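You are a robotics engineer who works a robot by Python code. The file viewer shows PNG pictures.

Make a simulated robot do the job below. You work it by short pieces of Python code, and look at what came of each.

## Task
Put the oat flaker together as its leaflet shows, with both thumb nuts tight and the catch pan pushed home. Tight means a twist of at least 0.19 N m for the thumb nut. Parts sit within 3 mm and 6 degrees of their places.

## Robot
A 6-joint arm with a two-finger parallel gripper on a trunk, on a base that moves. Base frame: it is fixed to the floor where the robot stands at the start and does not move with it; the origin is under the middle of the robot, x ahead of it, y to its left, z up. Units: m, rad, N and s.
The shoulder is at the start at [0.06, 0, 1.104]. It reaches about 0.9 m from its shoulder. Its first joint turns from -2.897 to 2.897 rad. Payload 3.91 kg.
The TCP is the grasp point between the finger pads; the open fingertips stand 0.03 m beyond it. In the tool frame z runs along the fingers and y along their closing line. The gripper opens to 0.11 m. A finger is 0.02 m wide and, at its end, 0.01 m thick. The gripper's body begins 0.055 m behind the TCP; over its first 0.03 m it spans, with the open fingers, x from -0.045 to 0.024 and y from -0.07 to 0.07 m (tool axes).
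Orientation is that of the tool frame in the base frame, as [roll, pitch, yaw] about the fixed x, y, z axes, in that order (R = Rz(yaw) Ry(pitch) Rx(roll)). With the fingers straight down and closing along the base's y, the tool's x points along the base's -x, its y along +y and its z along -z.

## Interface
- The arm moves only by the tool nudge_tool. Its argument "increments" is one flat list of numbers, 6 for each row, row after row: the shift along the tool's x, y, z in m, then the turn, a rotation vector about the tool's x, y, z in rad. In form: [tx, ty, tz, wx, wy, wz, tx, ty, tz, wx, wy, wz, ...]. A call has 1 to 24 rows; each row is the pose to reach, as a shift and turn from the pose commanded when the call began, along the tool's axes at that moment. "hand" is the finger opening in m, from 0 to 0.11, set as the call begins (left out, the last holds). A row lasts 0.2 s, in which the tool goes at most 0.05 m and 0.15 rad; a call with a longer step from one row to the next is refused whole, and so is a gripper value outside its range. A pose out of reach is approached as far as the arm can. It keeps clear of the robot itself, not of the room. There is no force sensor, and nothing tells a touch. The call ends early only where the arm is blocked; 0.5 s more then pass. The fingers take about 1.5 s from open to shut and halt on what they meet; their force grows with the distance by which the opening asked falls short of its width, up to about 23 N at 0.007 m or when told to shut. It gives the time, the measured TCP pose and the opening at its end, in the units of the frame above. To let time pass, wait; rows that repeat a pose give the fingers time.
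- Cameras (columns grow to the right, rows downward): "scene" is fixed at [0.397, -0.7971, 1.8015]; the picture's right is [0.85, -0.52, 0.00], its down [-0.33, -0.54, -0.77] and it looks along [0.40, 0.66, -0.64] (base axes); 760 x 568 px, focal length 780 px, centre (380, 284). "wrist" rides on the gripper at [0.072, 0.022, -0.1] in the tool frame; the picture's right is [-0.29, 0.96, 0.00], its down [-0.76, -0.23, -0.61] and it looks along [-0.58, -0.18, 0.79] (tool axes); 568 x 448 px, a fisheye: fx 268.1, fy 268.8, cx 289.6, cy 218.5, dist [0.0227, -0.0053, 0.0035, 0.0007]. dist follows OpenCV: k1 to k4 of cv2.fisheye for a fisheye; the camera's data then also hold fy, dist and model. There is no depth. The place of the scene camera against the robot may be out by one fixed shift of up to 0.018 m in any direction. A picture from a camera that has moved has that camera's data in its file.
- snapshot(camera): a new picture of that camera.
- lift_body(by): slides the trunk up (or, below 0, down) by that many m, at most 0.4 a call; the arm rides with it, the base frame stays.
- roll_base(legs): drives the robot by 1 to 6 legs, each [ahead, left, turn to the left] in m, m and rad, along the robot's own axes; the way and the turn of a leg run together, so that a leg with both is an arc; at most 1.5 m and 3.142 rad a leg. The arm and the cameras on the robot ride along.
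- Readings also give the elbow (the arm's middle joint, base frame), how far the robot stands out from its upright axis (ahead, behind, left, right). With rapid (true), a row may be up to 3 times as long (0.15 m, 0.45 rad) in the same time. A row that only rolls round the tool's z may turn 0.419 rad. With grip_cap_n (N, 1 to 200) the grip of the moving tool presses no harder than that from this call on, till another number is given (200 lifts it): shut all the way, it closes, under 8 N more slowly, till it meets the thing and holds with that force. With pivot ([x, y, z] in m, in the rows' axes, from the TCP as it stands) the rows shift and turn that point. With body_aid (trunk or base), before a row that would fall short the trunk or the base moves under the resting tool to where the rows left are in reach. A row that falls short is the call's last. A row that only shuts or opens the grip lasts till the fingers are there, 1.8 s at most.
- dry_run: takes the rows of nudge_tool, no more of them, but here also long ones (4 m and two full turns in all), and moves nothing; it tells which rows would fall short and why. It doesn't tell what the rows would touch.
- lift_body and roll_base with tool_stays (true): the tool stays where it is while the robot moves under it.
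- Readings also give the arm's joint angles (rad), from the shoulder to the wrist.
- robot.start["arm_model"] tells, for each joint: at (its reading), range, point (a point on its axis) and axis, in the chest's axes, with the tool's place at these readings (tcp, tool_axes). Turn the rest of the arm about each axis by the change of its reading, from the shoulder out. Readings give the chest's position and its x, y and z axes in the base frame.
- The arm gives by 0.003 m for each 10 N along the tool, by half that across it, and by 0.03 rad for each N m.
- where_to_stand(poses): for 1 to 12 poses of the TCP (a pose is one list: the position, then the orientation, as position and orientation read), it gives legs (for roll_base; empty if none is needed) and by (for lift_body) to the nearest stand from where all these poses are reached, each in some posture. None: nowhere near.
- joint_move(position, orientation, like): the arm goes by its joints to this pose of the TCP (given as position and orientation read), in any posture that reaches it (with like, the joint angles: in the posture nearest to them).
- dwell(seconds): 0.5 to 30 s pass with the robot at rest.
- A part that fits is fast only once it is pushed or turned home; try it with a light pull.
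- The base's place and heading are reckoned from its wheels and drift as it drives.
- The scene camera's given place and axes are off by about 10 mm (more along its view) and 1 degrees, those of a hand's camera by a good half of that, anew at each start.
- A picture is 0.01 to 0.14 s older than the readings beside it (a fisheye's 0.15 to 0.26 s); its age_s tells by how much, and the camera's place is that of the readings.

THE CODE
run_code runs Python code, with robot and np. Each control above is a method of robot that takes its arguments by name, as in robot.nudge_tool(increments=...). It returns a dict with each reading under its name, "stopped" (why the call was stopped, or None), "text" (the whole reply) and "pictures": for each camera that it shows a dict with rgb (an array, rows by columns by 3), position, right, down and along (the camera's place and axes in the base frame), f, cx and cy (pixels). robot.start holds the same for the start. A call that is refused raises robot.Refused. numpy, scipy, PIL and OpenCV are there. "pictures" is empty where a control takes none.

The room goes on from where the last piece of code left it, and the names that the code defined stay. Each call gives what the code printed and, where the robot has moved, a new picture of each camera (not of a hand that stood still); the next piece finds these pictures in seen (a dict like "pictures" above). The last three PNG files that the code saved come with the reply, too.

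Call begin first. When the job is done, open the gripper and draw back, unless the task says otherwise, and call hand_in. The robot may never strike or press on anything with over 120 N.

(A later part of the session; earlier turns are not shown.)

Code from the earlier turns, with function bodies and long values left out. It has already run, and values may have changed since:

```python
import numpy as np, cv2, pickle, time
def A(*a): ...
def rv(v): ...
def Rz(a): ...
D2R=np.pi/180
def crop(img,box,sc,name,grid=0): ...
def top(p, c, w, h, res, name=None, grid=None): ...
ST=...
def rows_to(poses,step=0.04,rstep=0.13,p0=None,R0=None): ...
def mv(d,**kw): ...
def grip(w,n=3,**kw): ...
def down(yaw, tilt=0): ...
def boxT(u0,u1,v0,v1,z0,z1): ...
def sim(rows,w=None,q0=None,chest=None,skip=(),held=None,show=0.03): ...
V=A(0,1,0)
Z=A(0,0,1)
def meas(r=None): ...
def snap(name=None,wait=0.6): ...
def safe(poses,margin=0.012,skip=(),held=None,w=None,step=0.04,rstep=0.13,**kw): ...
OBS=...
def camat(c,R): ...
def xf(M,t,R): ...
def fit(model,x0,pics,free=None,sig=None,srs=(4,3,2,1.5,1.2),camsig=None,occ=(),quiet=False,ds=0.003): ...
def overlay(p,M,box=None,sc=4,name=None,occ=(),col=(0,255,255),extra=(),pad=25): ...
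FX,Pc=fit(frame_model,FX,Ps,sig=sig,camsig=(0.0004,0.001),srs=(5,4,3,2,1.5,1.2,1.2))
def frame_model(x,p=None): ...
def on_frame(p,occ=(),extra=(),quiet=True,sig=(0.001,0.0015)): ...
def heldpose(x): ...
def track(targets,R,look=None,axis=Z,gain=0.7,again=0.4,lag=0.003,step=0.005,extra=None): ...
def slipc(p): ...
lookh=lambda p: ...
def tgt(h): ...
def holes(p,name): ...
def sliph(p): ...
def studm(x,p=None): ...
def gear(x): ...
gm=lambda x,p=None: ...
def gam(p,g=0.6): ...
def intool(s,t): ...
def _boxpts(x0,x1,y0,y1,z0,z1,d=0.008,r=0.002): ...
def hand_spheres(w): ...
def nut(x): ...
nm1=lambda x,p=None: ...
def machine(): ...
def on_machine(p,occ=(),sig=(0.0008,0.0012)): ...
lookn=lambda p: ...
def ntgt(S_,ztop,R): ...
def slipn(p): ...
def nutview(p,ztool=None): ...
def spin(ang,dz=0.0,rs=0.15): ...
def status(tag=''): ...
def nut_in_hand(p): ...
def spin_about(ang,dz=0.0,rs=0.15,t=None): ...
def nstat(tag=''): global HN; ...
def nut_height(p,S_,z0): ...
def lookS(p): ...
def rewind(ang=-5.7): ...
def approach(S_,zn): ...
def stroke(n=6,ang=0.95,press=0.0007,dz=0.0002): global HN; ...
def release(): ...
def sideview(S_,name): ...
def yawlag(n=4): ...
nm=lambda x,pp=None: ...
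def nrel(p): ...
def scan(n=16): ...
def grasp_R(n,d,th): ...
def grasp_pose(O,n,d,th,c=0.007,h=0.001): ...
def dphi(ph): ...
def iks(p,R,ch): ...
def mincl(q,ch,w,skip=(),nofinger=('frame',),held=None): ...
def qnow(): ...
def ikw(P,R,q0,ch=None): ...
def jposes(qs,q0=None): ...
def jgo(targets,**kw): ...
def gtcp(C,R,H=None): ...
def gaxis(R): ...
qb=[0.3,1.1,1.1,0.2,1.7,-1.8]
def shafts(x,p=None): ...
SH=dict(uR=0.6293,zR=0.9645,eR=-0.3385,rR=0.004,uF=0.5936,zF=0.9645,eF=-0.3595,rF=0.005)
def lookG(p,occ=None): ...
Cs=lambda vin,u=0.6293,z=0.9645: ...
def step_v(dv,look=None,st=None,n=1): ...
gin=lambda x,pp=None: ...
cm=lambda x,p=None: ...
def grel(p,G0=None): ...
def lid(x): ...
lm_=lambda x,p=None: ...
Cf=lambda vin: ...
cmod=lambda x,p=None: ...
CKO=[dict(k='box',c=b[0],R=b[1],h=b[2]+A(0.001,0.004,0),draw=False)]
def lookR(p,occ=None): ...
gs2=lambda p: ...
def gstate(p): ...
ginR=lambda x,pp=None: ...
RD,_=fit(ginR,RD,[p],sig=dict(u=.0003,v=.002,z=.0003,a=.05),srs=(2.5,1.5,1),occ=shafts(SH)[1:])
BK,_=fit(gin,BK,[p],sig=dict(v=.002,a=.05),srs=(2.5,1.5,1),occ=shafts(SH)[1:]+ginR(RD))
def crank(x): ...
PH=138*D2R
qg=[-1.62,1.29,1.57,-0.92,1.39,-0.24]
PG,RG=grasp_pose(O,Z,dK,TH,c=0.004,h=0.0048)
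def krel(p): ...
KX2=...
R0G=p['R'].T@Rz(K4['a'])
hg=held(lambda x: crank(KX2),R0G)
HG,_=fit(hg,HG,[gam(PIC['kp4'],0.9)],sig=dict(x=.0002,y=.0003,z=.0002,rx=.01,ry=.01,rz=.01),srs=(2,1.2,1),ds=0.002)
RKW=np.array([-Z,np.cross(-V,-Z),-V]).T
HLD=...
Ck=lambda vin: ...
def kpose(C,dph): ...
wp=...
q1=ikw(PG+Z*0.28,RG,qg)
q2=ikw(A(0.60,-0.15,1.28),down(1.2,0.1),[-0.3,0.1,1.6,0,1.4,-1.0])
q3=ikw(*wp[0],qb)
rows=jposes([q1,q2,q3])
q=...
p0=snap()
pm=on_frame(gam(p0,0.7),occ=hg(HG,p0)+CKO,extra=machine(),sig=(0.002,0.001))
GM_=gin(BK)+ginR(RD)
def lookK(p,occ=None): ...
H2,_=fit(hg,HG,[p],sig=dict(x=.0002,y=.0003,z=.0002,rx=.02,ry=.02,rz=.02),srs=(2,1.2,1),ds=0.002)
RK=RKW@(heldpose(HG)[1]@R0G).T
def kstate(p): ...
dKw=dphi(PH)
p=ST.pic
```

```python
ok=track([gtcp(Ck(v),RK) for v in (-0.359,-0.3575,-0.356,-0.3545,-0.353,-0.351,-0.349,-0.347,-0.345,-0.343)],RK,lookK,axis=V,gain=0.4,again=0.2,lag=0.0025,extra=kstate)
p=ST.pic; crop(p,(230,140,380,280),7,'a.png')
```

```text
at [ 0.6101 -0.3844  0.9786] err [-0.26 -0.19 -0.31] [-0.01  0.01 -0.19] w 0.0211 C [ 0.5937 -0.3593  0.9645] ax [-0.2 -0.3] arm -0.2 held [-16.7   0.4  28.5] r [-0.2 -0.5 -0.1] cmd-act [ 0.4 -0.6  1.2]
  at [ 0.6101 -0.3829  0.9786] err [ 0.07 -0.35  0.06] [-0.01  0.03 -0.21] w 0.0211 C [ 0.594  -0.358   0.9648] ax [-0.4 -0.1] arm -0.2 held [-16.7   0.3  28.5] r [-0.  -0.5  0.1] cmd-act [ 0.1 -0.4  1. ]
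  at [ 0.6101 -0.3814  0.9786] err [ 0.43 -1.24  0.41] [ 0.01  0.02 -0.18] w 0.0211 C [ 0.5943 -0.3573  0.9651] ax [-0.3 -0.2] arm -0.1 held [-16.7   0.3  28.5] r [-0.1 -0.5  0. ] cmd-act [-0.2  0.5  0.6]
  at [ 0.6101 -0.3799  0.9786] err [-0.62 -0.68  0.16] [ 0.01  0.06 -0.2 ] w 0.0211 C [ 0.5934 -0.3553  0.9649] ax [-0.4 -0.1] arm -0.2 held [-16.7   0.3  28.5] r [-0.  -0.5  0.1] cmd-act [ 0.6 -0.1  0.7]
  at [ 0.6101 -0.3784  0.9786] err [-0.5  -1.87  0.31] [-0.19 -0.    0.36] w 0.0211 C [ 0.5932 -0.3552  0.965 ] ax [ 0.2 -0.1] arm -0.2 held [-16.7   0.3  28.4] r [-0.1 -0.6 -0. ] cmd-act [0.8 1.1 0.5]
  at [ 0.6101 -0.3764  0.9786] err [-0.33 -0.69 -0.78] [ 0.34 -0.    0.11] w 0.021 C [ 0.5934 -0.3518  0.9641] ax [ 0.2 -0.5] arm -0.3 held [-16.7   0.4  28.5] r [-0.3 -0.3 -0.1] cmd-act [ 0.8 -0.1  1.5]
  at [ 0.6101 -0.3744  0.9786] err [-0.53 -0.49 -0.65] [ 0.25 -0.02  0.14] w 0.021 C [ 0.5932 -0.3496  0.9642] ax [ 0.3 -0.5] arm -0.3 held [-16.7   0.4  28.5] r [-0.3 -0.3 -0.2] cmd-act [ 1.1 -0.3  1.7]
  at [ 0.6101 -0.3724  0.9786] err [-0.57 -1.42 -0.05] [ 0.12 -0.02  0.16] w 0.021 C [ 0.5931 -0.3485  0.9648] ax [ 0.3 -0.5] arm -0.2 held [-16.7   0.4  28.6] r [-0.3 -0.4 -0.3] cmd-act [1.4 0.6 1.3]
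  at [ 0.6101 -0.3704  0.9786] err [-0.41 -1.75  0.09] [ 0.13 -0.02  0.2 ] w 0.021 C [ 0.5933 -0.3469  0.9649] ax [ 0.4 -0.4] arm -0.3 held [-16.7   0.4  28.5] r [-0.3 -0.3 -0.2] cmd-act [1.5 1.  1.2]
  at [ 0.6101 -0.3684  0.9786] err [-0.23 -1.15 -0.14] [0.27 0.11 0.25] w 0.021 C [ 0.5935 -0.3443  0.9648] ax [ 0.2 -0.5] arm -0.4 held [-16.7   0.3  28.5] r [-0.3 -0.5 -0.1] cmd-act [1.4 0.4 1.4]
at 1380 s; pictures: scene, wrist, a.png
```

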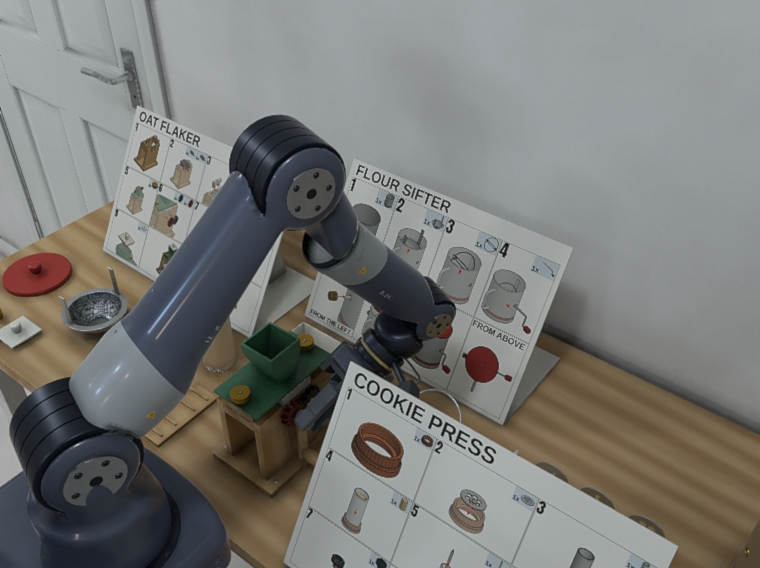

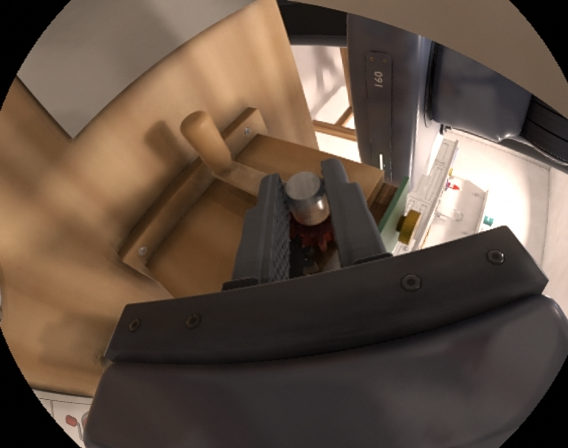

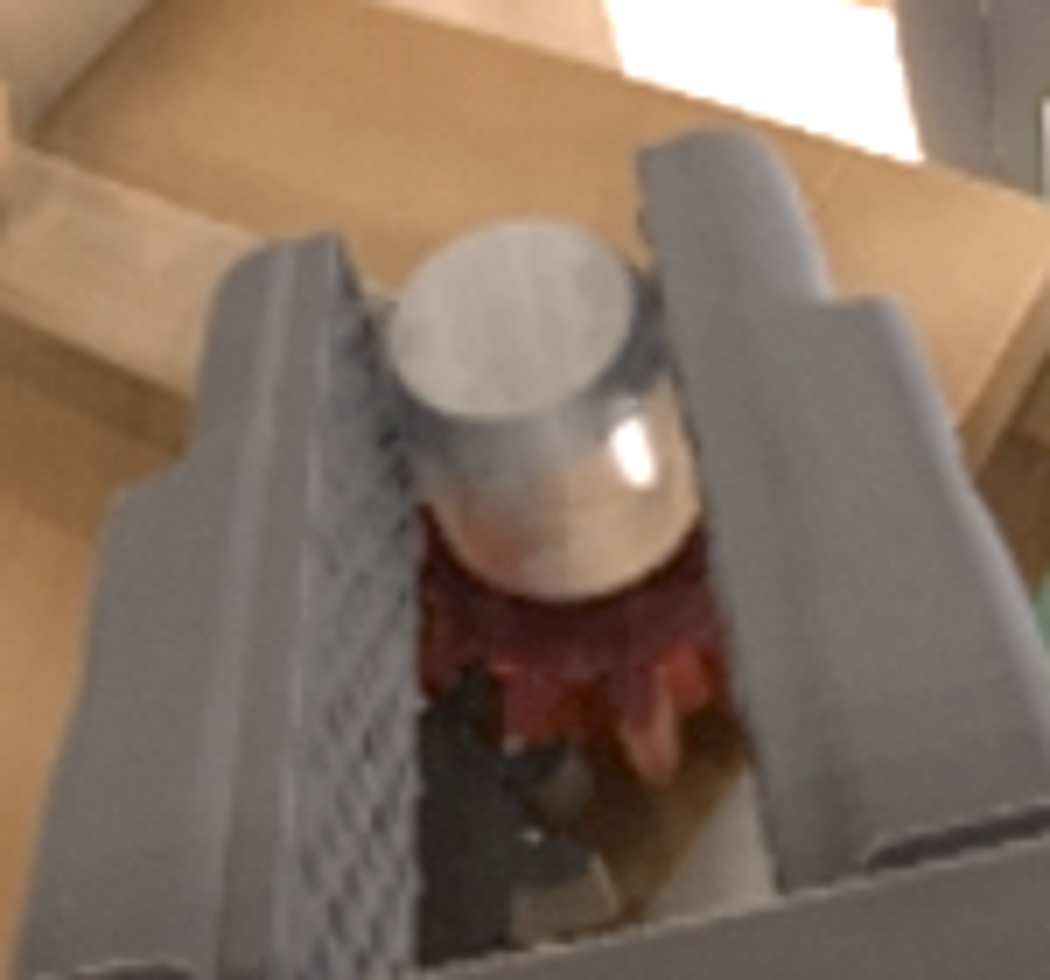

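```python
mv([-0.0008,0,-0.0005],quiet=True)
for i in range(9):
    step_v(0.0012,lookK,kstate)
    if (ST.p-ST.pic['tcp'])[1]>0.004: break
p=ST.pic; crop(p,(230,140,380,280),7,'a.png')
```

```text
dv +1.2 C [ 0.5933 -0.3422  0.9648] ax [ 0.2 -0.7] arm -0.3 held [-16.8   0.4  28.5] r [-0.3 -0.5 -0.2] cmd-act [ 0.9 -0.4  0.8]
dv +1.2 C [ 0.5934 -0.3409  0.9643] ax [ 0.2 -0.5] arm -0.3 held [-16.7   0.3  28.5] r [-0.3 -0.4 -0.1] cmd-act [ 0.9 -0.6  1.4]
dv +1.2 C [ 0.5932 -0.3404  0.9643] ax [ 0.2 -0.7] arm -0.2 held [-16.7   0.4  28.5] r [-0.4 -0.5 -0.3] cmd-act [1.  0.1 1.3]
dv +1.2 C [ 0.5933 -0.3392  0.9644] ax [ 0.2 -0.7] arm -0.3 held [-16.7   0.3  28.5] r [-0.4 -0.5 -0.2] cmd-act [1.  0.2 1.2]
dv +1.2 C [ 0.593  -0.3395  0.9642] ax [ 0.1 -0.7] arm -0.3 held [-16.7   0.4  28.5] r [-0.4 -0.6 -0.2] cmd-act [1.3 1.6 1.4]
dv +1.2 C [ 0.5929 -0.3395  0.9642] ax [-0.  -0.5] arm -0.3 held [-16.7   0.4  28.6] r [-0.4 -0.7 -0.1] cmd-act [1.3 2.8 1.4]
dv +1.2 C [ 0.593  -0.3394  0.9641] ax [ 0.2 -0.4] arm -0.3 held [-16.7   0.3  28.5] r [-0.4 -0.7 -0. ] cmd-act [1.1 3.8 1.4]
dv +1.2 C [ 0.5929 -0.3395  0.9641] ax [ 0.2 -0.5] arm -0.3 held [-16.7   0.3  28.5] r [-0.5 -0.8 -0.1] cmd-act [1.2 5.1 1.3]
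at 1389 s; pictures: scene, wrist, a.png
```

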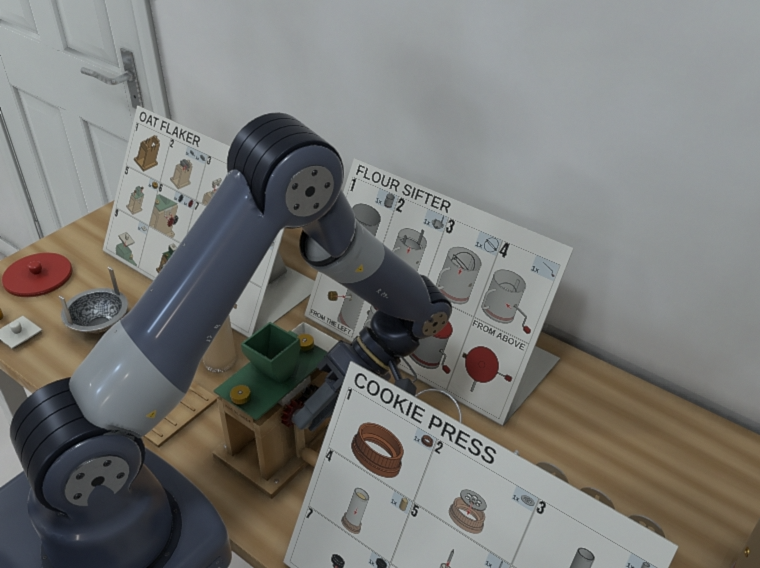

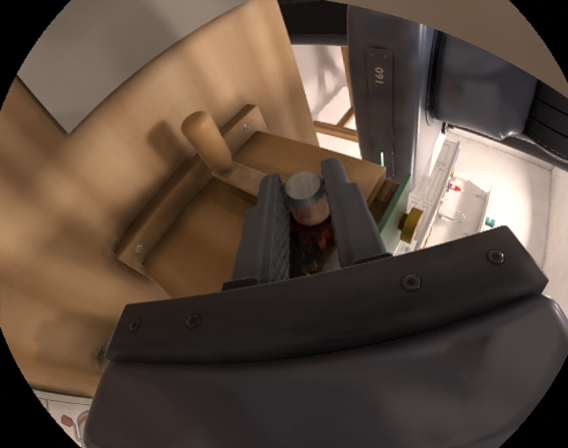

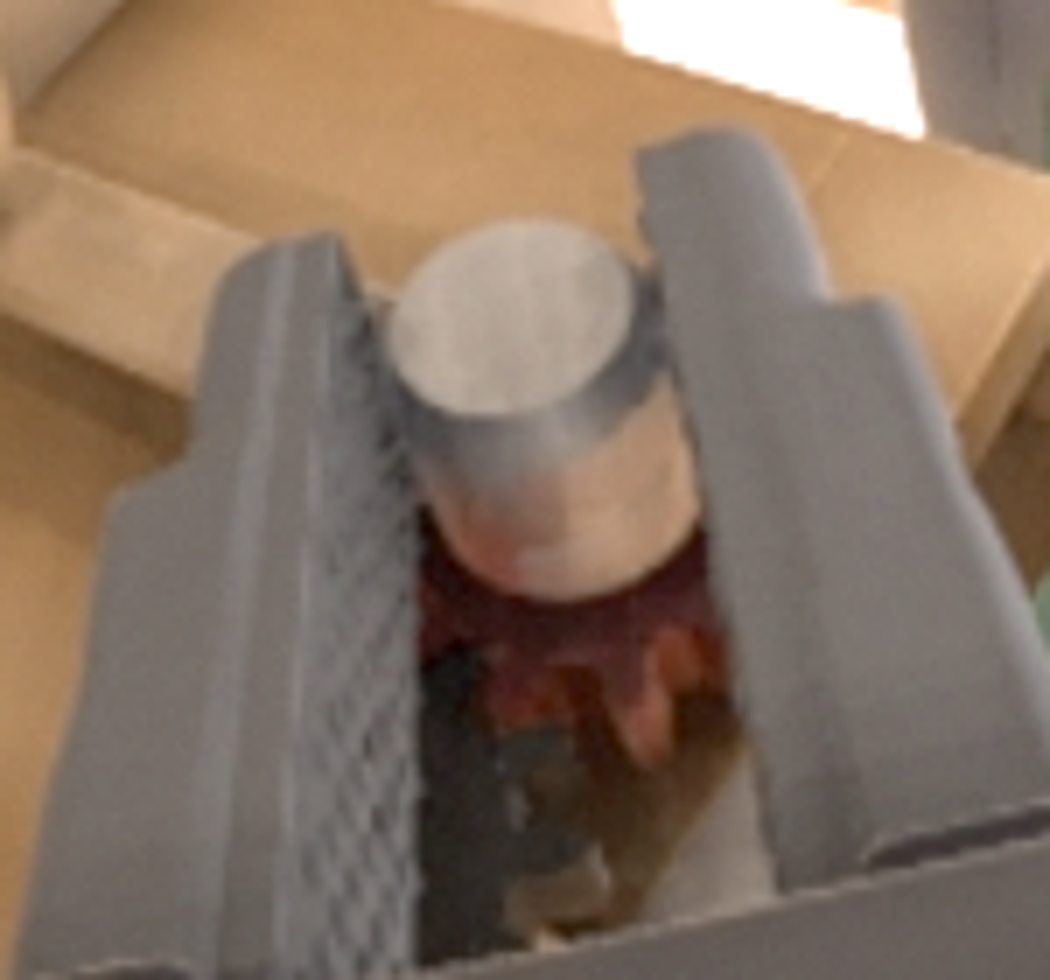

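```python
step_v(-0.0025,lookK,kstate,n=2); mv([-0.0007,0,-0.0006],quiet=True); step_v(-0.001,lookK,kstate,n=5)
```

```text
dv -2.5 C [ 0.5928 -0.3394  0.9641] ax [ 0.1 -0.6] arm -0.4 held [-16.7   0.3  28.5] r [-0.5 -0.8 -0.1] cmd-act [1.4 2.5 1.3]
dv -2.5 C [ 0.5926 -0.3392  0.9641] ax [-0.2 -0.8] arm -0.4 held [-16.8   0.4  28.5] r [-0.5 -0.9 -0.1] cmd-act [ 1.7 -0.   1.5]
dv -1.0 C [ 0.5928 -0.3407  0.9645] ax [-0.4 -0.9] arm -0.3 held [-16.8   0.3  28.4] r [-0.5 -1.1 -0.1] cmd-act [0.9 0.4 0.6]
dv -1.0 C [ 0.5928 -0.3409  0.9645] ax [-0.3 -0.9] arm -0.4 held [-16.7   0.4  28.5] r [-0.5 -0.9 -0.2] cmd-act [ 0.8 -0.3  0.5]
dv -1.0 C [ 0.5929 -0.3411  0.9643] ax [-0.5 -1. ] arm -0.4 held [-16.8   0.4  28.5] r [-0.5 -1.  -0.2] cmd-act [ 0.7 -1.1  0.7]
dv -1.0 C [ 0.5928 -0.3411  0.9641] ax [-0.6 -1.2] arm -0.5 held [-16.8   0.4  28.4] r [-0.5 -1.1 -0.2] cmd-act [ 0.9 -2.   1.1]
dv -1.0 C [ 0.5933 -0.3455  0.9646] ax [-0.4 -0.9] arm -0.3 held [-16.8   0.3  28.4] r [-0.3 -1.   0. ] cmd-act [0.3 1.3 0.5]
at 1396 s; pictures: scene, wrist
```

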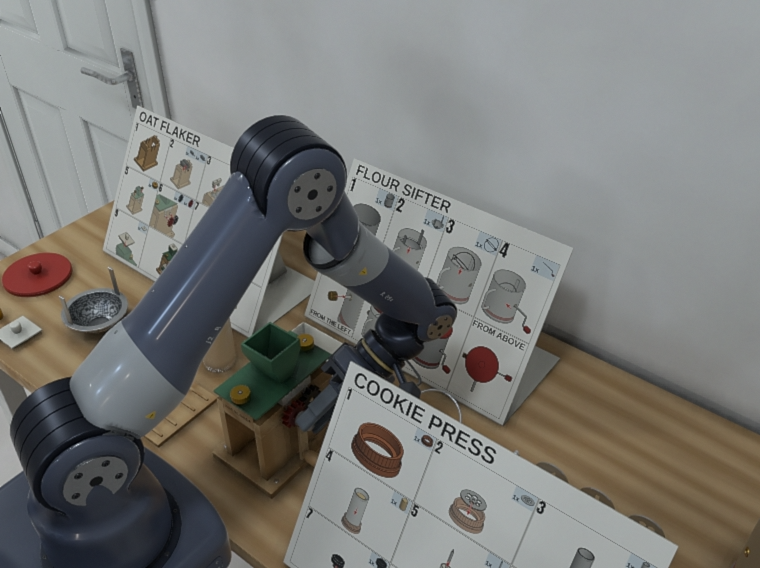

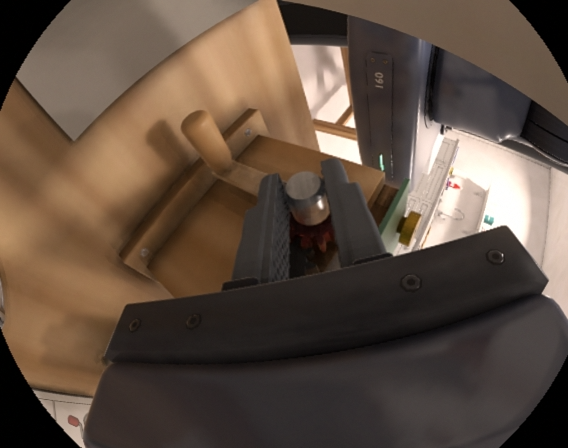

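```python
for i in range(10):
    step_v(0.0015,lookK,kstate)
    if (ST.p-ST.pic['tcp'])[1]>0.0042: break
print('relax'); step_v(-0.0024,lookK,kstate,n=2)
for i in range(4):
    step_v(-0.0008,lookK,kstate)
    if (ST.p-ST.pic['tcp'])[1]<-0.0009: break
```

```text
dv +1.5 C [ 0.5932 -0.3432  0.9646] ax [-0.3 -1. ] arm -0.4 held [-16.8   0.4  28.4] r [-0.4 -1.1 -0.1] cmd-act [0.4 0.5 0.5]
dv +1.5 C [ 0.5931 -0.3416  0.9646] ax [-0.4 -0.9] arm -0.3 held [-16.8   0.3  28.4] r [-0.4 -1.1 -0. ] cmd-act [0.5 0.4 0.5]
dv +1.5 C [ 0.5931 -0.34    0.9646] ax [-0.4 -0.8] arm -0.3 held [-16.8   0.3  28.4] r [-0.4 -1.  -0. ] cmd-act [0.5 0.2 0.4]
dv +1.5 C [ 0.5932 -0.3392  0.9646] ax [-0.3 -1.1] arm -0.4 held [-16.8   0.4  28.4] r [-0.5 -1.1 -0.2] cmd-act [0.4 1.  0.5]
dv +1.5 C [ 0.5928 -0.3387  0.9644] ax [-0.3 -1. ] arm -0.4 held [-16.8   0.4  28.4] r [-0.5 -1.2 -0.2] cmd-act [0.7 1.9 0.6]
dv +1.5 C [ 0.5929 -0.3388  0.9644] ax [-0.2 -0.8] arm -0.4 held [-16.8   0.3  28.4] r [-0.5 -1.1 -0.1] cmd-act [0.7 3.5 0.6]
dv +1.5 C [ 0.5927 -0.3385  0.9642] ax [-0.2 -0.3] arm -0.3 held [-16.8   0.3  28.5] r [-0.4 -1.  -0.1] cmd-act [0.8 4.6 0.6]
relax
dv -2.4 C [ 0.5934 -0.3385  0.9644] ax [-0.3 -0.4] arm -0.3 held [-16.8   0.3  28.4] r [-0.4 -1.1 -0.1] cmd-act [0.2 2.3 0.4]
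dv -2.4 C [ 0.5936 -0.3383  0.9644] ax [-0.5 -0.7] arm -0.3 held [-16.8   0.3  28.4] r [-0.4 -1.2 -0.1] cmd-act [ 0.1 -0.2  0.5]
dv -0.8 C [ 0.5931 -0.339   0.9644] ax [-0.5 -0.8] arm -0.3 held [-16.8   0.4  28.4] r [-0.5 -1.1 -0.2] cmd-act [ 0.6 -0.3  0.6]
dv -0.8 C [ 0.5928 -0.3397  0.9644] ax [-0.6 -0.8] arm -0.3 held [-16.8   0.3  28.4] r [-0.4 -1.2 -0.2] cmd-act [ 0.9 -0.4  0.5]
dv -0.8 C [ 0.5928 -0.3404  0.9643] ax [-0.6 -0.9] arm -0.4 held [-16.8   0.3  28.4] r [-0.6 -1.2 -0.2] cmd-act [ 0.9 -0.4  0.7]
dv -0.8 C [ 0.5924 -0.3416  0.9643] ax [-0.6 -0.7] arm -0.3 held [-16.8   0.3  28.4] r [-0.4 -1.1 -0.1] cmd-act [ 1.3 -0.1  0.6]
at 1411 s; pictures: scene, wrist
```

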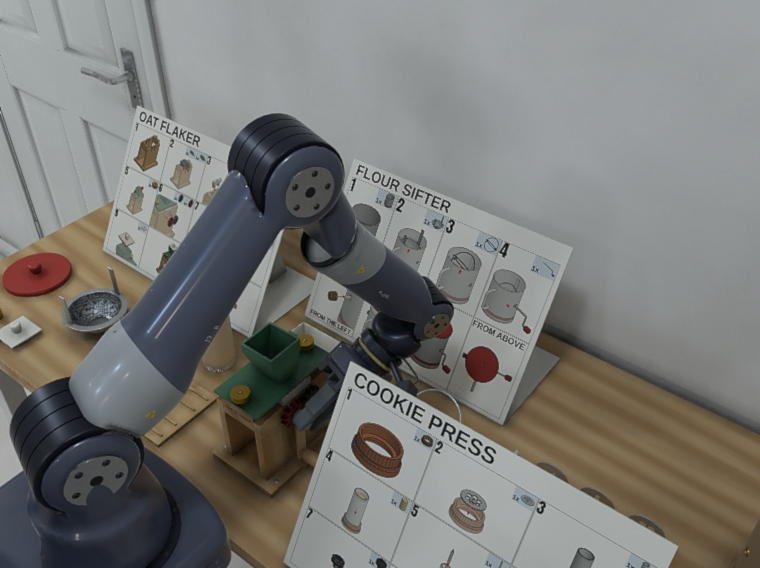

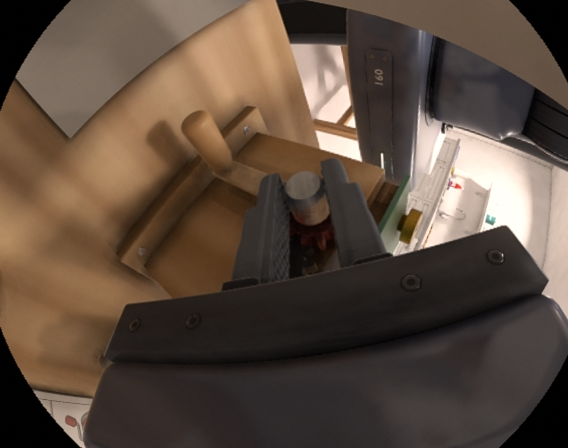

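```python
def kst2(p):
    x,_=fit(ginR,RD,[p],sig=dict(v=.002,a=.03),srs=(2,1.5,1),occ=hg(HG,p)+gin(BK),quiet=True,ds=0.0015)
    C=p['tcp']+p['R']@heldpose(HG)[0]; pm,Rm=meas(); Ck_=pm+Rm@heldpose(HG)[0]; Cc=ST.p+ST.R@heldpose(HG)[0]
    return 'hub vis %.1f kin %.1f cmd %.1f | red v %.1f a %.1f | lateral cmd-act %s'%(C[1]*1e3,Ck_[1]*1e3,Cc[1]*1e3,x['v']*1e3,x['a']/D2R,np.round((Cc-C)[[0,2]]*1e3,1))
print(kst2(ST.pic)); step_v(-0.0008,lookK,kst2,n=2)
```

```text
hub vis -341.5 kin -341.8 cmd -341.7 | red v -333.4 a 16.5 | lateral cmd-act [1.2 0.7]
dv -0.8 hub vis -341.8 kin -342.2 cmd -342.5 | red v -333.5 a 16.6 | lateral cmd-act [1.3 0.7]
dv -0.8 hub vis -343.3 kin -343.3 cmd -343.3 | red v -333.6 a 15.7 | lateral cmd-act [0.8 0.8]
at 1413 s; pictures: scene, wrist
```

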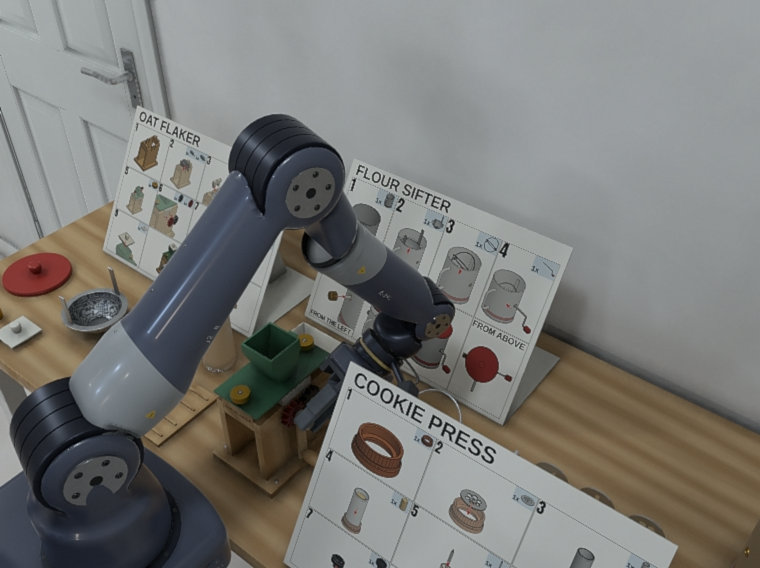

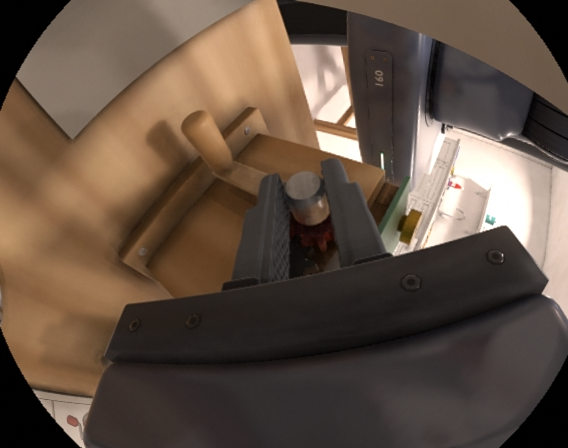

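```python
step_v(-0.004,lookK,kst2,n=5)
p=ST.pic; H2,_=fit(hg,HG,[p],sig=dict(x=.0003,y=.0003,z=.0003,rx=.02,ry=.03,rz=.02),srs=(2,1.2,1),ds=0.002,occ=CKO)
HG=dict(H2); HG['ry']+=0.003; RK=RKW@(heldpose(HG)[1]@R0G).T
x,_=fit(ginR,RD,[p],sig=dict(v=.002,a=.03),srs=(2,1.5,1),occ=hg(HG,p)+gin(BK),ds=0.0015)
track([gtcp(Ck(v),RK) for v in (-0.364,-0.363,-0.362,-0.3605)],RK,lookK,axis=V,gain=0.6,again=0.6,extra=kstate)
crop(ST.pic,(230,140,380,280),7,'a.png')
```

```text
dv -4.0 hub vis -347.5 kin -347.8 cmd -347.3 | red v -333.2 a 15.6 | lateral cmd-act [0.7 0.7]
dv -4.0 hub vis -350.7 kin -351.5 cmd -351.3 | red v -333.3 a 15.5 | lateral cmd-act [0.7 0.8]
dv -4.0 hub vis -354.9 kin -355.4 cmd -355.3 | red v -333.0 a 15.4 | lateral cmd-act [0.7 0.8]
dv -4.0 hub vis -358.8 kin -359.6 cmd -359.3 | red v -333.6 a 15.7 | lateral cmd-act [1.3 1.1]
dv -4.0 hub vis -362.2 kin -362.8 cmd -363.3 | red v -333.4 a 15.6 | lateral cmd-act [ 1.3 -0.2]
fit n 135 med px 0.40 x=-0.0168(0.0002) y=0.0004(0.0001) z=0.0285(0.0002) rx=-0.0132(0.0038) ry=-0.0187(0.0039) rz=-0.0043(0.0053)
fit n 115 med px 0.42 v=-0.3334(0.0002) a=0.2717(0.0049)
  at [ 0.6099 -0.3891  0.9791] err [-1.33  0.49 -0.63] [ 0.36  0.37 -0.29] w 0.021 C [ 0.5925 -0.3635  0.9644] ax [-0.3 -0.4] arm -0.5 held [-16.7   0.4  28.4] r [-0.9 -0.9 -0.2] cmd-act [ 2.1 -1.6  0.4]
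  at [ 0.6099 -0.3881  0.9791] err [ 0.22 -0.1  -1.1 ] [-0.04  0.12  0.23] w 0.021 C [ 0.5939 -0.3633  0.9637] ax [ 0.3 -0.1] arm -0.3 held [-16.7   0.5  28.4] r [-0.9 -0.9 -0.3] cmd-act [ 1.4 -1.   1.2]
  at [ 0.6099 -0.3871  0.9791] err [ 0.19 -0.33  0.27] [-0.01  0.15  0.27] w 0.021 C [ 0.5938 -0.3625  0.9651] ax [ 0.4 -0.1] arm -0.3 held [-16.7   0.4  28.4] r [-1.  -0.8 -0.3] cmd-act [ 1.3 -0.7  0.5]
  at [ 0.6099 -0.3856  0.9791] err [-0.36 -0.41 -0.43] [-0.01  0.14 -0.26] w 0.021 C [ 0.5936 -0.3609  0.9644] ax [-0.2 -0.1] arm -0.3 held [-16.7   0.4  28.4] r [-0.9 -0.9 -0.3] cmd-act [ 1.7 -0.7  1.1]
at 1424 s; pictures: scene, wrist, a.png
```

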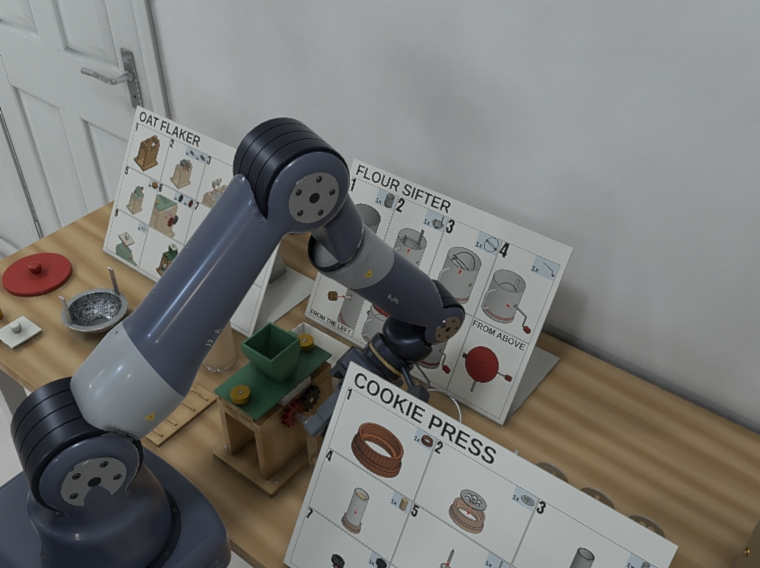

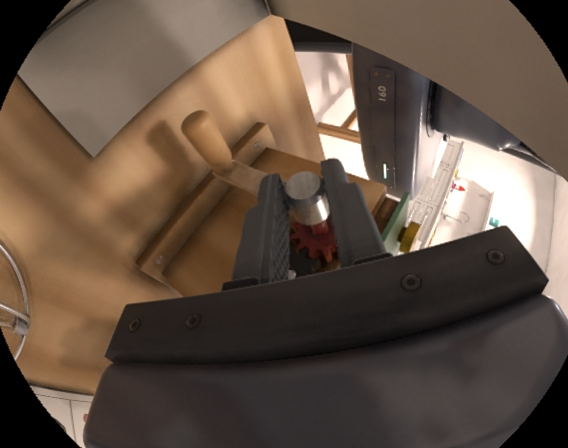

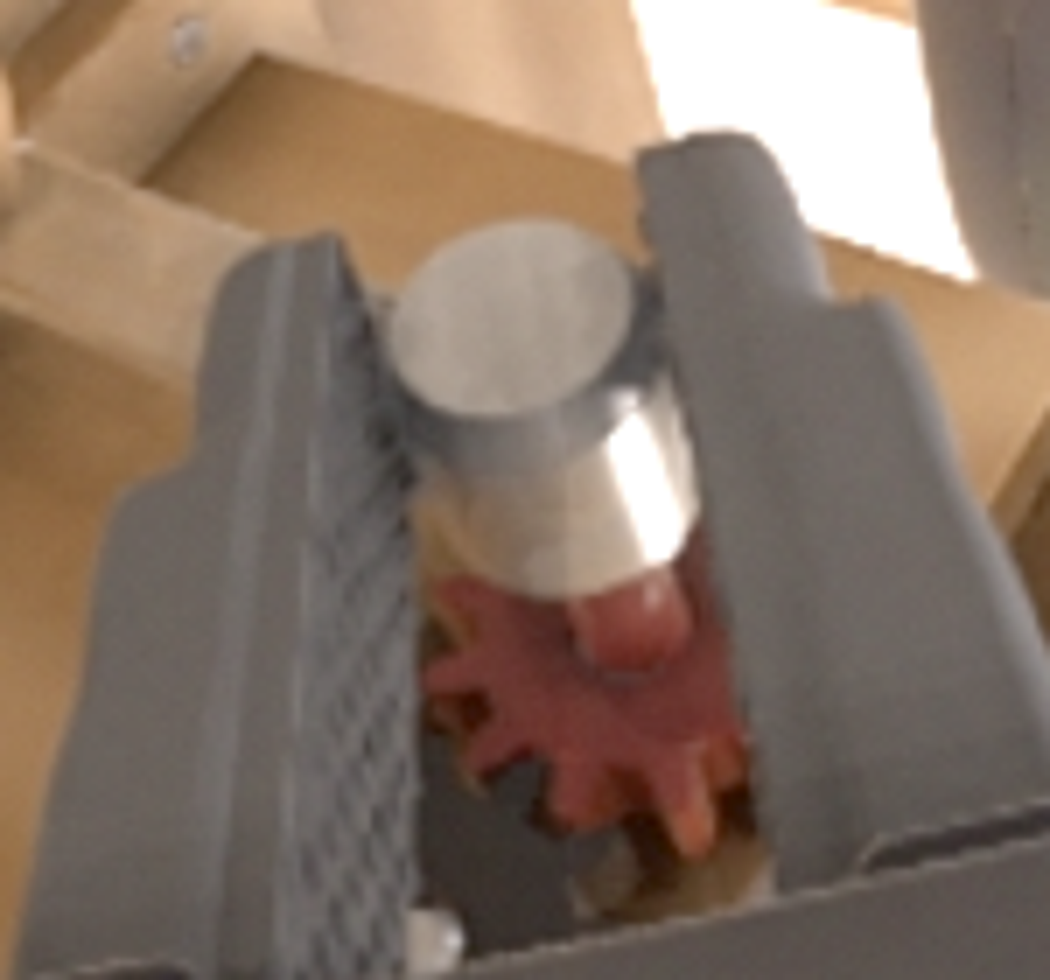

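```python
Ck=lambda vin: A(0.5934,vin,0.9646)
ok=track([gtcp(Ck(v),RK) for v in (-0.359,-0.3575,-0.356,-0.354,-0.352,-0.349,-0.346,-0.343)],RK,lookK,axis=V,gain=0.3,again=0.2,lag=0.0028,extra=kst2)
if ok:
  for i in range(9):
    step_v(0.0012,lookK,kst2)
    if (ST.p-ST.pic['tcp'])[1]>0.0042: break
print(kstate(ST.pic))
```

```text
at [ 0.6095 -0.3841  0.9789] err [ 0.57 -0.1  -0.49] [-0.05  0.09 -0.25] w 0.021 hub vis -359.0 kin -359.4 cmd -359.6 | red v -333.4 a 15.8 | lateral cmd-act [1.1 1.4]
  at [ 0.6095 -0.3826  0.9789] err [ 0.18 -0.47  0.21] [-0.04  0.1  -0.26] w 0.021 hub vis -357.9 kin -358.1 cmd -358.1 | red v -333.5 a 15.5 | lateral cmd-act [1.3 0.9]
  at [ 0.6095 -0.3811  0.9789] err [ 0.17 -0.62 -0.25] [ 0.15 -0.14  0.06] w 0.021 hub vis -356.6 kin -357.0 cmd -356.6 | red v -333.4 a 15.7 | lateral cmd-act [1.3 1.3]
  at [ 0.6095 -0.3791  0.9789] err [-0.06 -0.51 -0.13] [ 0.12 -0.18  0.08] w 0.021 hub vis -354.5 kin -355.2 cmd -354.6 | red v -333.4 a 15.8 | lateral cmd-act [1.5 1.2]
  at [ 0.6095 -0.3771  0.9789] err [-0.12 -2.15  0.26] [-0.15 -0.2   0.29] w 0.021 hub vis -354.3 kin -354.6 cmd -352.6 | red v -333.3 a 15.9 | lateral cmd-act [1.7 1. ]
  at [ 0.6095 -0.3741  0.9789] err [ 0.15  0.   -0.3 ] [ 0.02 -0.1   0.12] w 0.021 hub vis -349.0 kin -349.7 cmd -349.6 | red v -332.9 a 15.5 | lateral cmd-act [1.4 1.4]
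  at [ 0.6095 -0.3711  0.9789] err [-0.15 -0.52 -0.32] [ 0.07 -0.06  0.25] w 0.021 hub vis -346.6 kin -346.8 cmd -346.6 | red v -333.0 a 15.9 | lateral cmd-act [1.7 1.5]
  at [ 0.6095 -0.3681  0.9789] err [-0.42 -0.91 -0.45] [ 0.01 -0.06 -0.24] w 0.021 hub vis -343.8 kin -344.1 cmd -343.6 | red v -333.3 a 15.7 | lateral cmd-act [1.9 1.7]
dv +1.2 hub vis -342.9 kin -343.3 cmd -342.4 | red v -332.9 a 15.6 | lateral cmd-act [1.8 1.3]
dv +1.2 hub vis -341.6 kin -342.1 cmd -341.2 | red v -332.9 a 16.2 | lateral cmd-act [1.7 1.3]
dv +1.2 hub vis -340.3 kin -340.7 cmd -340.0 | red v -332.8 a 16.3 | lateral cmd-act [1.7 1.4]
dv +1.2 hub vis -338.8 kin -339.0 cmd -338.8 | red v -332.9 a 15.7 | lateral cmd-act [1.8 1.6]
dv +1.2 hub vis -339.0 kin -338.4 cmd -337.6 | red v -332.4 a 16.2 | lateral cmd-act [1.9 1.2]
dv +1.2 hub vis -339.0 kin -338.3 cmd -336.4 | red v -332.4 a 16.1 | lateral cmd-act [2.  1.3]
dv +1.2 hub vis -339.0 kin -338.3 cmd -335.2 | red v -332.6 a 16.1 | lateral cmd-act [2.  1.3]
dv +1.2 hub vis -339.2 kin -339.1 cmd -334.0 | red v -332.5 a 16.6 | lateral cmd-act [2.1 0.8]
C [ 0.593  -0.3393  0.9651] ax [-0.5 -0.3] arm -0.3 held [-16.8   0.3  28.4] r [-1.  -1.7 -0.1] cmd-act [2.  5.1 0.7]
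at 1441 s; pictures: scene, wrist
```

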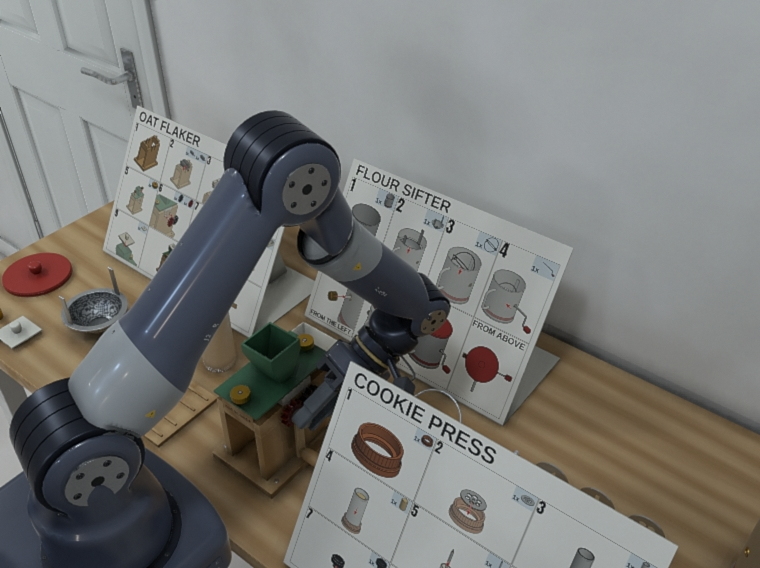

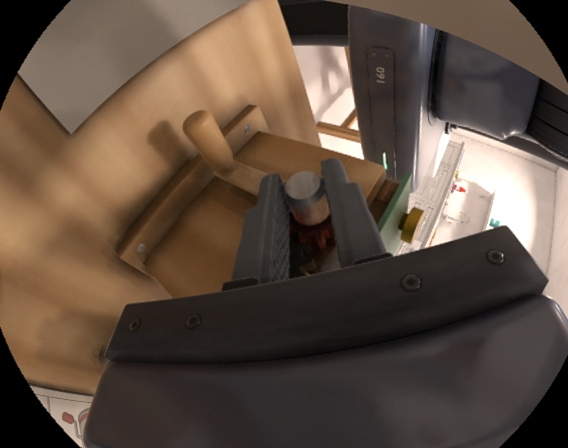

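```python
step_v(-0.0024,lookK,kst2,n=2); mv([-0.0006,0,-0.0002],quiet=True)
for i in range(5):
    step_v(-0.0007,lookK,kst2)
    if (ST.p-ST.pic['tcp'])[1]<-0.0011: break
```

```text
dv -2.4 hub vis -339.3 kin -339.0 cmd -336.4 | red v -332.7 a 16.4 | lateral cmd-act [2.1 0.8]
dv -2.4 hub vis -339.0 kin -338.8 cmd -338.8 | red v -332.5 a 16.2 | lateral cmd-act [2.1 1.2]
dv -0.7 hub vis -339.3 kin -339.3 cmd -339.5 | red v -333.0 a 16.1 | lateral cmd-act [1.5 1. ]
dv -0.7 hub vis -340.0 kin -340.3 cmd -340.2 | red v -333.0 a 15.8 | lateral cmd-act [1.3 1.3]
dv -0.7 hub vis -340.0 kin -340.3 cmd -340.9 | red v -333.2 a 15.4 | lateral cmd-act [1.3 1.3]
dv -0.7 hub vis -340.7 kin -340.8 cmd -341.6 | red v -333.3 a 15.7 | lateral cmd-act [1.3 1. ]
dv -0.7 hub vis -340.9 kin -340.4 cmd -342.3 | red v -333.3 a 16.5 | lateral cmd-act [1.8 1. ]
at 1448 s; pictures: scene, wrist
```

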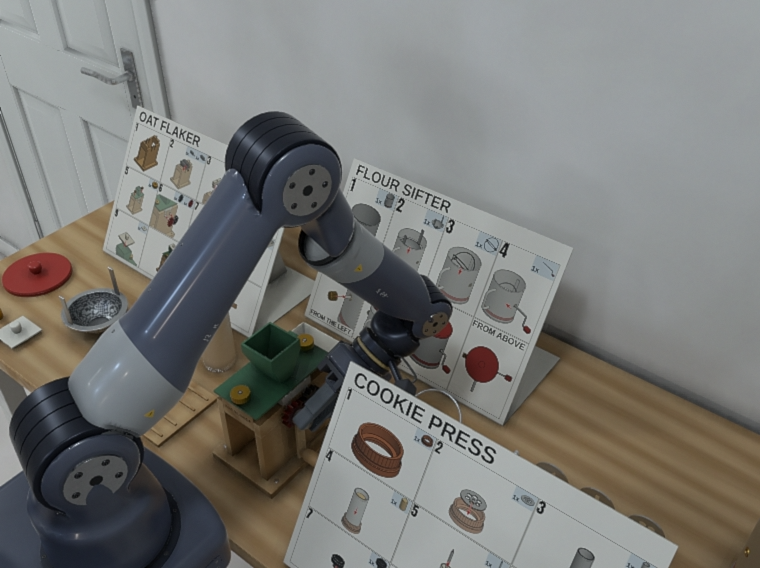

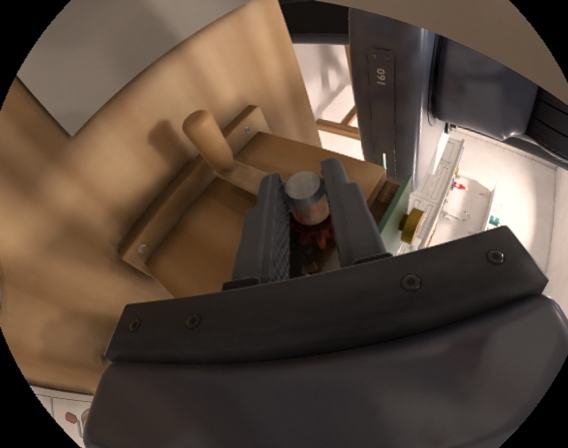

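```python
for d in ((-0.001,0),(0,-0.001),(0.001,0),(0,0.001),(-0.0006,-0.0004)):
    mv([d[0],0,d[1]],quiet=True); p=lookK(snap()); ST.pic=p; print(d,kst2(p))
```

```text
(-0.001, 0) hub vis -341.1 kin -340.7 cmd -342.3 | red v -333.2 a 16.9 | lateral cmd-act [0.8 0.2]
(0, -0.001) hub vis -340.9 kin -341.1 cmd -342.3 | red v -333.5 a 16.4 | lateral cmd-act [1.1 0.5]
(0.001, 0) hub vis -340.8 kin -340.7 cmd -342.3 | red v -333.6 a 16.0 | lateral cmd-act [1.8 0.6]
(0, 0.001) hub vis -340.9 kin -340.6 cmd -342.3 | red v -333.5 a 16.6 | lateral cmd-act [1.8 1.2]
(-0.0006, -0.0004) hub vis -340.8 kin -340.9 cmd -342.3 | red v -333.6 a 16.1 | lateral cmd-act [1.  0.9]
at 1453 s; pictures: scene, wrist
```

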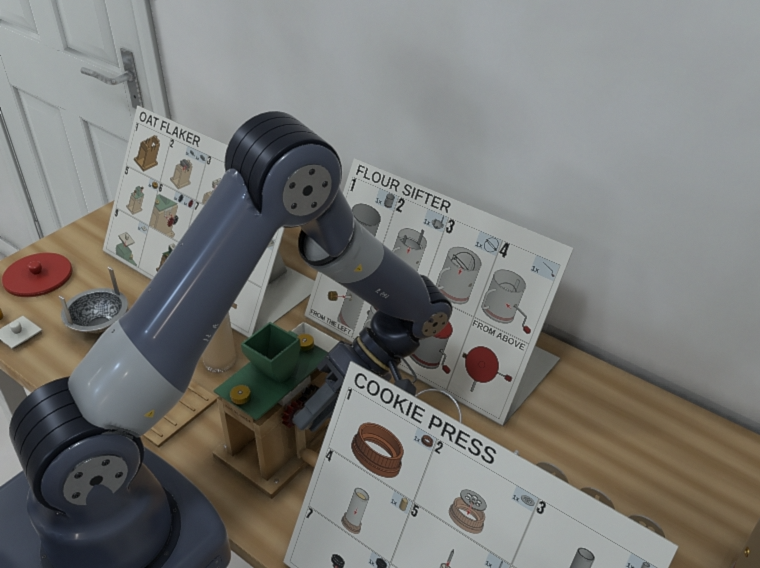

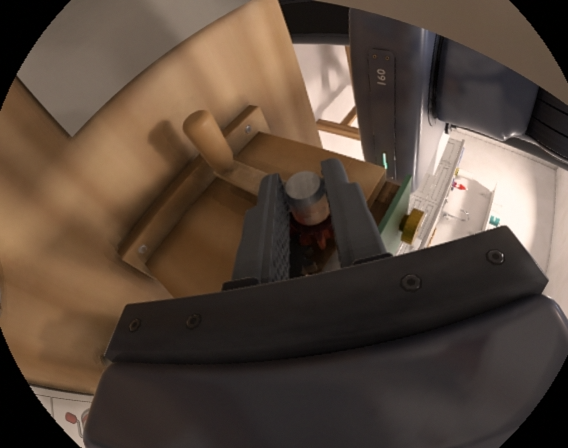

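```python
step_v(0.002,lookK,kst2); step_v(0.0026,lookK,kst2); step_v(-0.0012,lookK,kst2)
grip(0.034,n=3,quiet=True)
mv(dKw*0.012-V*0.003,step=0.005,quiet=True); mv(dKw*0.025-V*0.004,step=0.01,quiet=True)
kin=lambda x,pp=None: xf(crank(KX2),A(x['u'],x['v'],x['z']),rv([x['rx'],0,x['rz']])@RKW@Rz(x['a']))
KI=dict(u=0.5935,v=-0.3392,z=0.9647,a=0.0,rx=0,rz=0)
p=lookK(snap('ki2'),occ=kin(KI))
KI,_=fit(kin,KI,[p],sig=dict(u=.0003,v=.002,z=.0003,a=.05,rx=.02,rz=.02),srs=(2.5,1.5,1),ds=0.002); overlay(p,kin(KI),name='a.png',extra=GM_,pad=30)
```

```text
dv +2.0 hub vis -340.9 kin -340.9 cmd -340.3 | red v -333.6 a 16.1 | lateral cmd-act [1.1 1. ]
dv +2.6 hub vis -338.9 kin -338.5 cmd -337.7 | red v -333.6 a 16.2 | lateral cmd-act [1.7 0.3]
dv -1.2 hub vis -339.0 kin -338.8 cmd -338.9 | red v -333.5 a 16.1 | lateral cmd-act [1.4 1.3]
fit n 138 med px 0.50 u=0.5933(0.0002) v=-0.3397(0.0003) z=0.9649(0.0002) a=-0.0110(0.0037) rx=0.0175(0.0065) rz=0.0180(0.0076)
at 1460 s; pictures: scene, wrist, a.png
```

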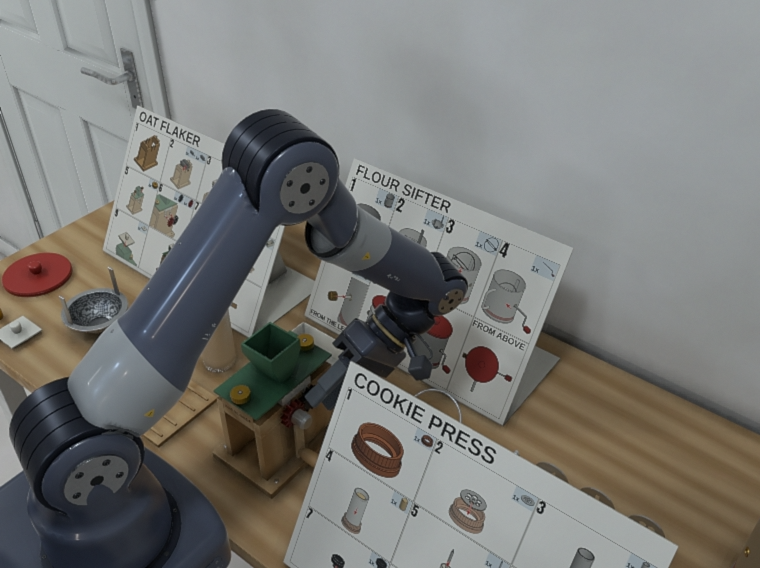

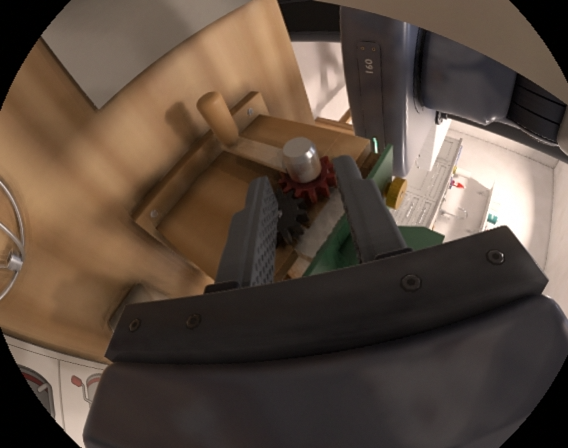

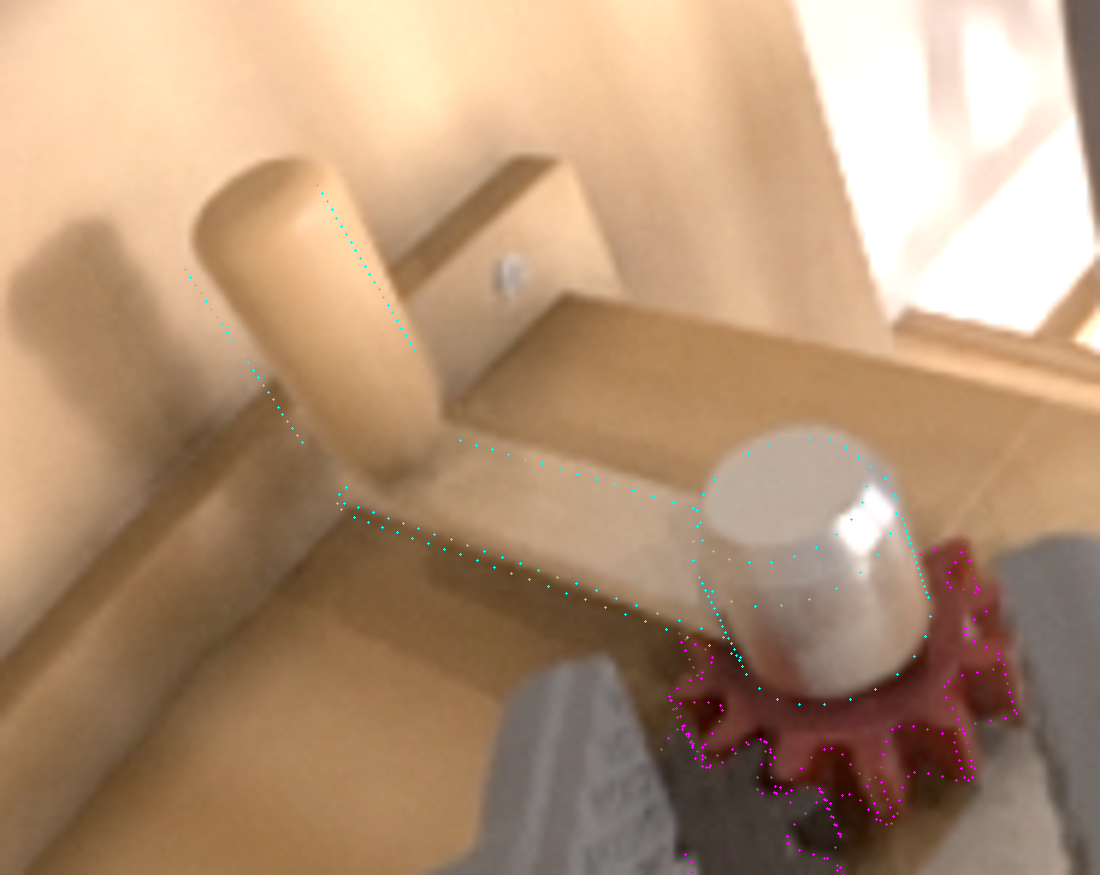

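```python
for v0 in (-0.341,-0.3425):
    K2,_=fit(kin,dict(KI,v=v0,rx=0,rz=0,a=0),[p],sig=dict(u=.0003,v=.002,z=.0003,a=.05,rx=.01,rz=.01),srs=(2.5,1.5,1),ds=0.002)
OBS['crank']=boxT(0.582,0.605,-0.362,-0.338,0.88,0.977); OBS['crankh']=boxT(0.583,0.604,-0.394,-0.338,0.878,0.90)
safe([kpose(A(0.64,-0.36,1.05),10),kpose(A(0.64,-0.352,1.12),22)],margin=0.005,step=0.03,quiet=True)
Rv=down(np.pi,-0.0); 
jgo([(A(0.64,-0.33,1.16),down(1.57,0.0),[0.1,0.4,1.5,0,1.3,-1.6])],hand=0.11,quiet=True)
jgo([camat(A(0.60,-0.343,1.20),down(1.57,0.15))+([0.1,0.4,1.5,0,1.3,-1.6],)],quiet=True,margin=0.008)
p=on_machine(snap('kt1'),occ=kin(KI)+GM_,sig=(0.002,0.001))
top(gam(p,0.8),(0.6113,-0.32,0.9648),0.18,0.16,0.00018,'a.png',0.01);
```

```text
fit n 156 med px 0.48 u=0.5930(0.0002) v=-0.3412(0.0003) z=0.9651(0.0002) a=-0.0129(0.0031) rx=0.0066(0.0046) rz=-0.0035(0.0054)
fit n 161 med px 0.43 u=0.5931(0.0002) v=-0.3415(0.0003) z=0.9651(0.0002) a=-0.0068(0.0033) rx=-0.0014(0.0051) rz=-0.0046(0.0051)
ik err 0.0000 max dq 0.08 q [ 0.34  0.51  0.    1.48  0.17  1.67 -1.85] {'cook': (18, 'hand', 1), 'gearB': (19, 'finger', 0), 'shaftR': (29, 'finger', 0), 'frame': (30, 'finger', 0)}
ik err 0.0000 max dq 0.06 q [ 0.1   0.15  0.    1.78  0.    1.21 -1.68] {}
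ik err 0.0000 max dq 0.06 q [-0.02  0.15  0.    1.95  0.17  1.05 -1.64] {}
at 1466 s; pictures: scene, wrist, a.png
```

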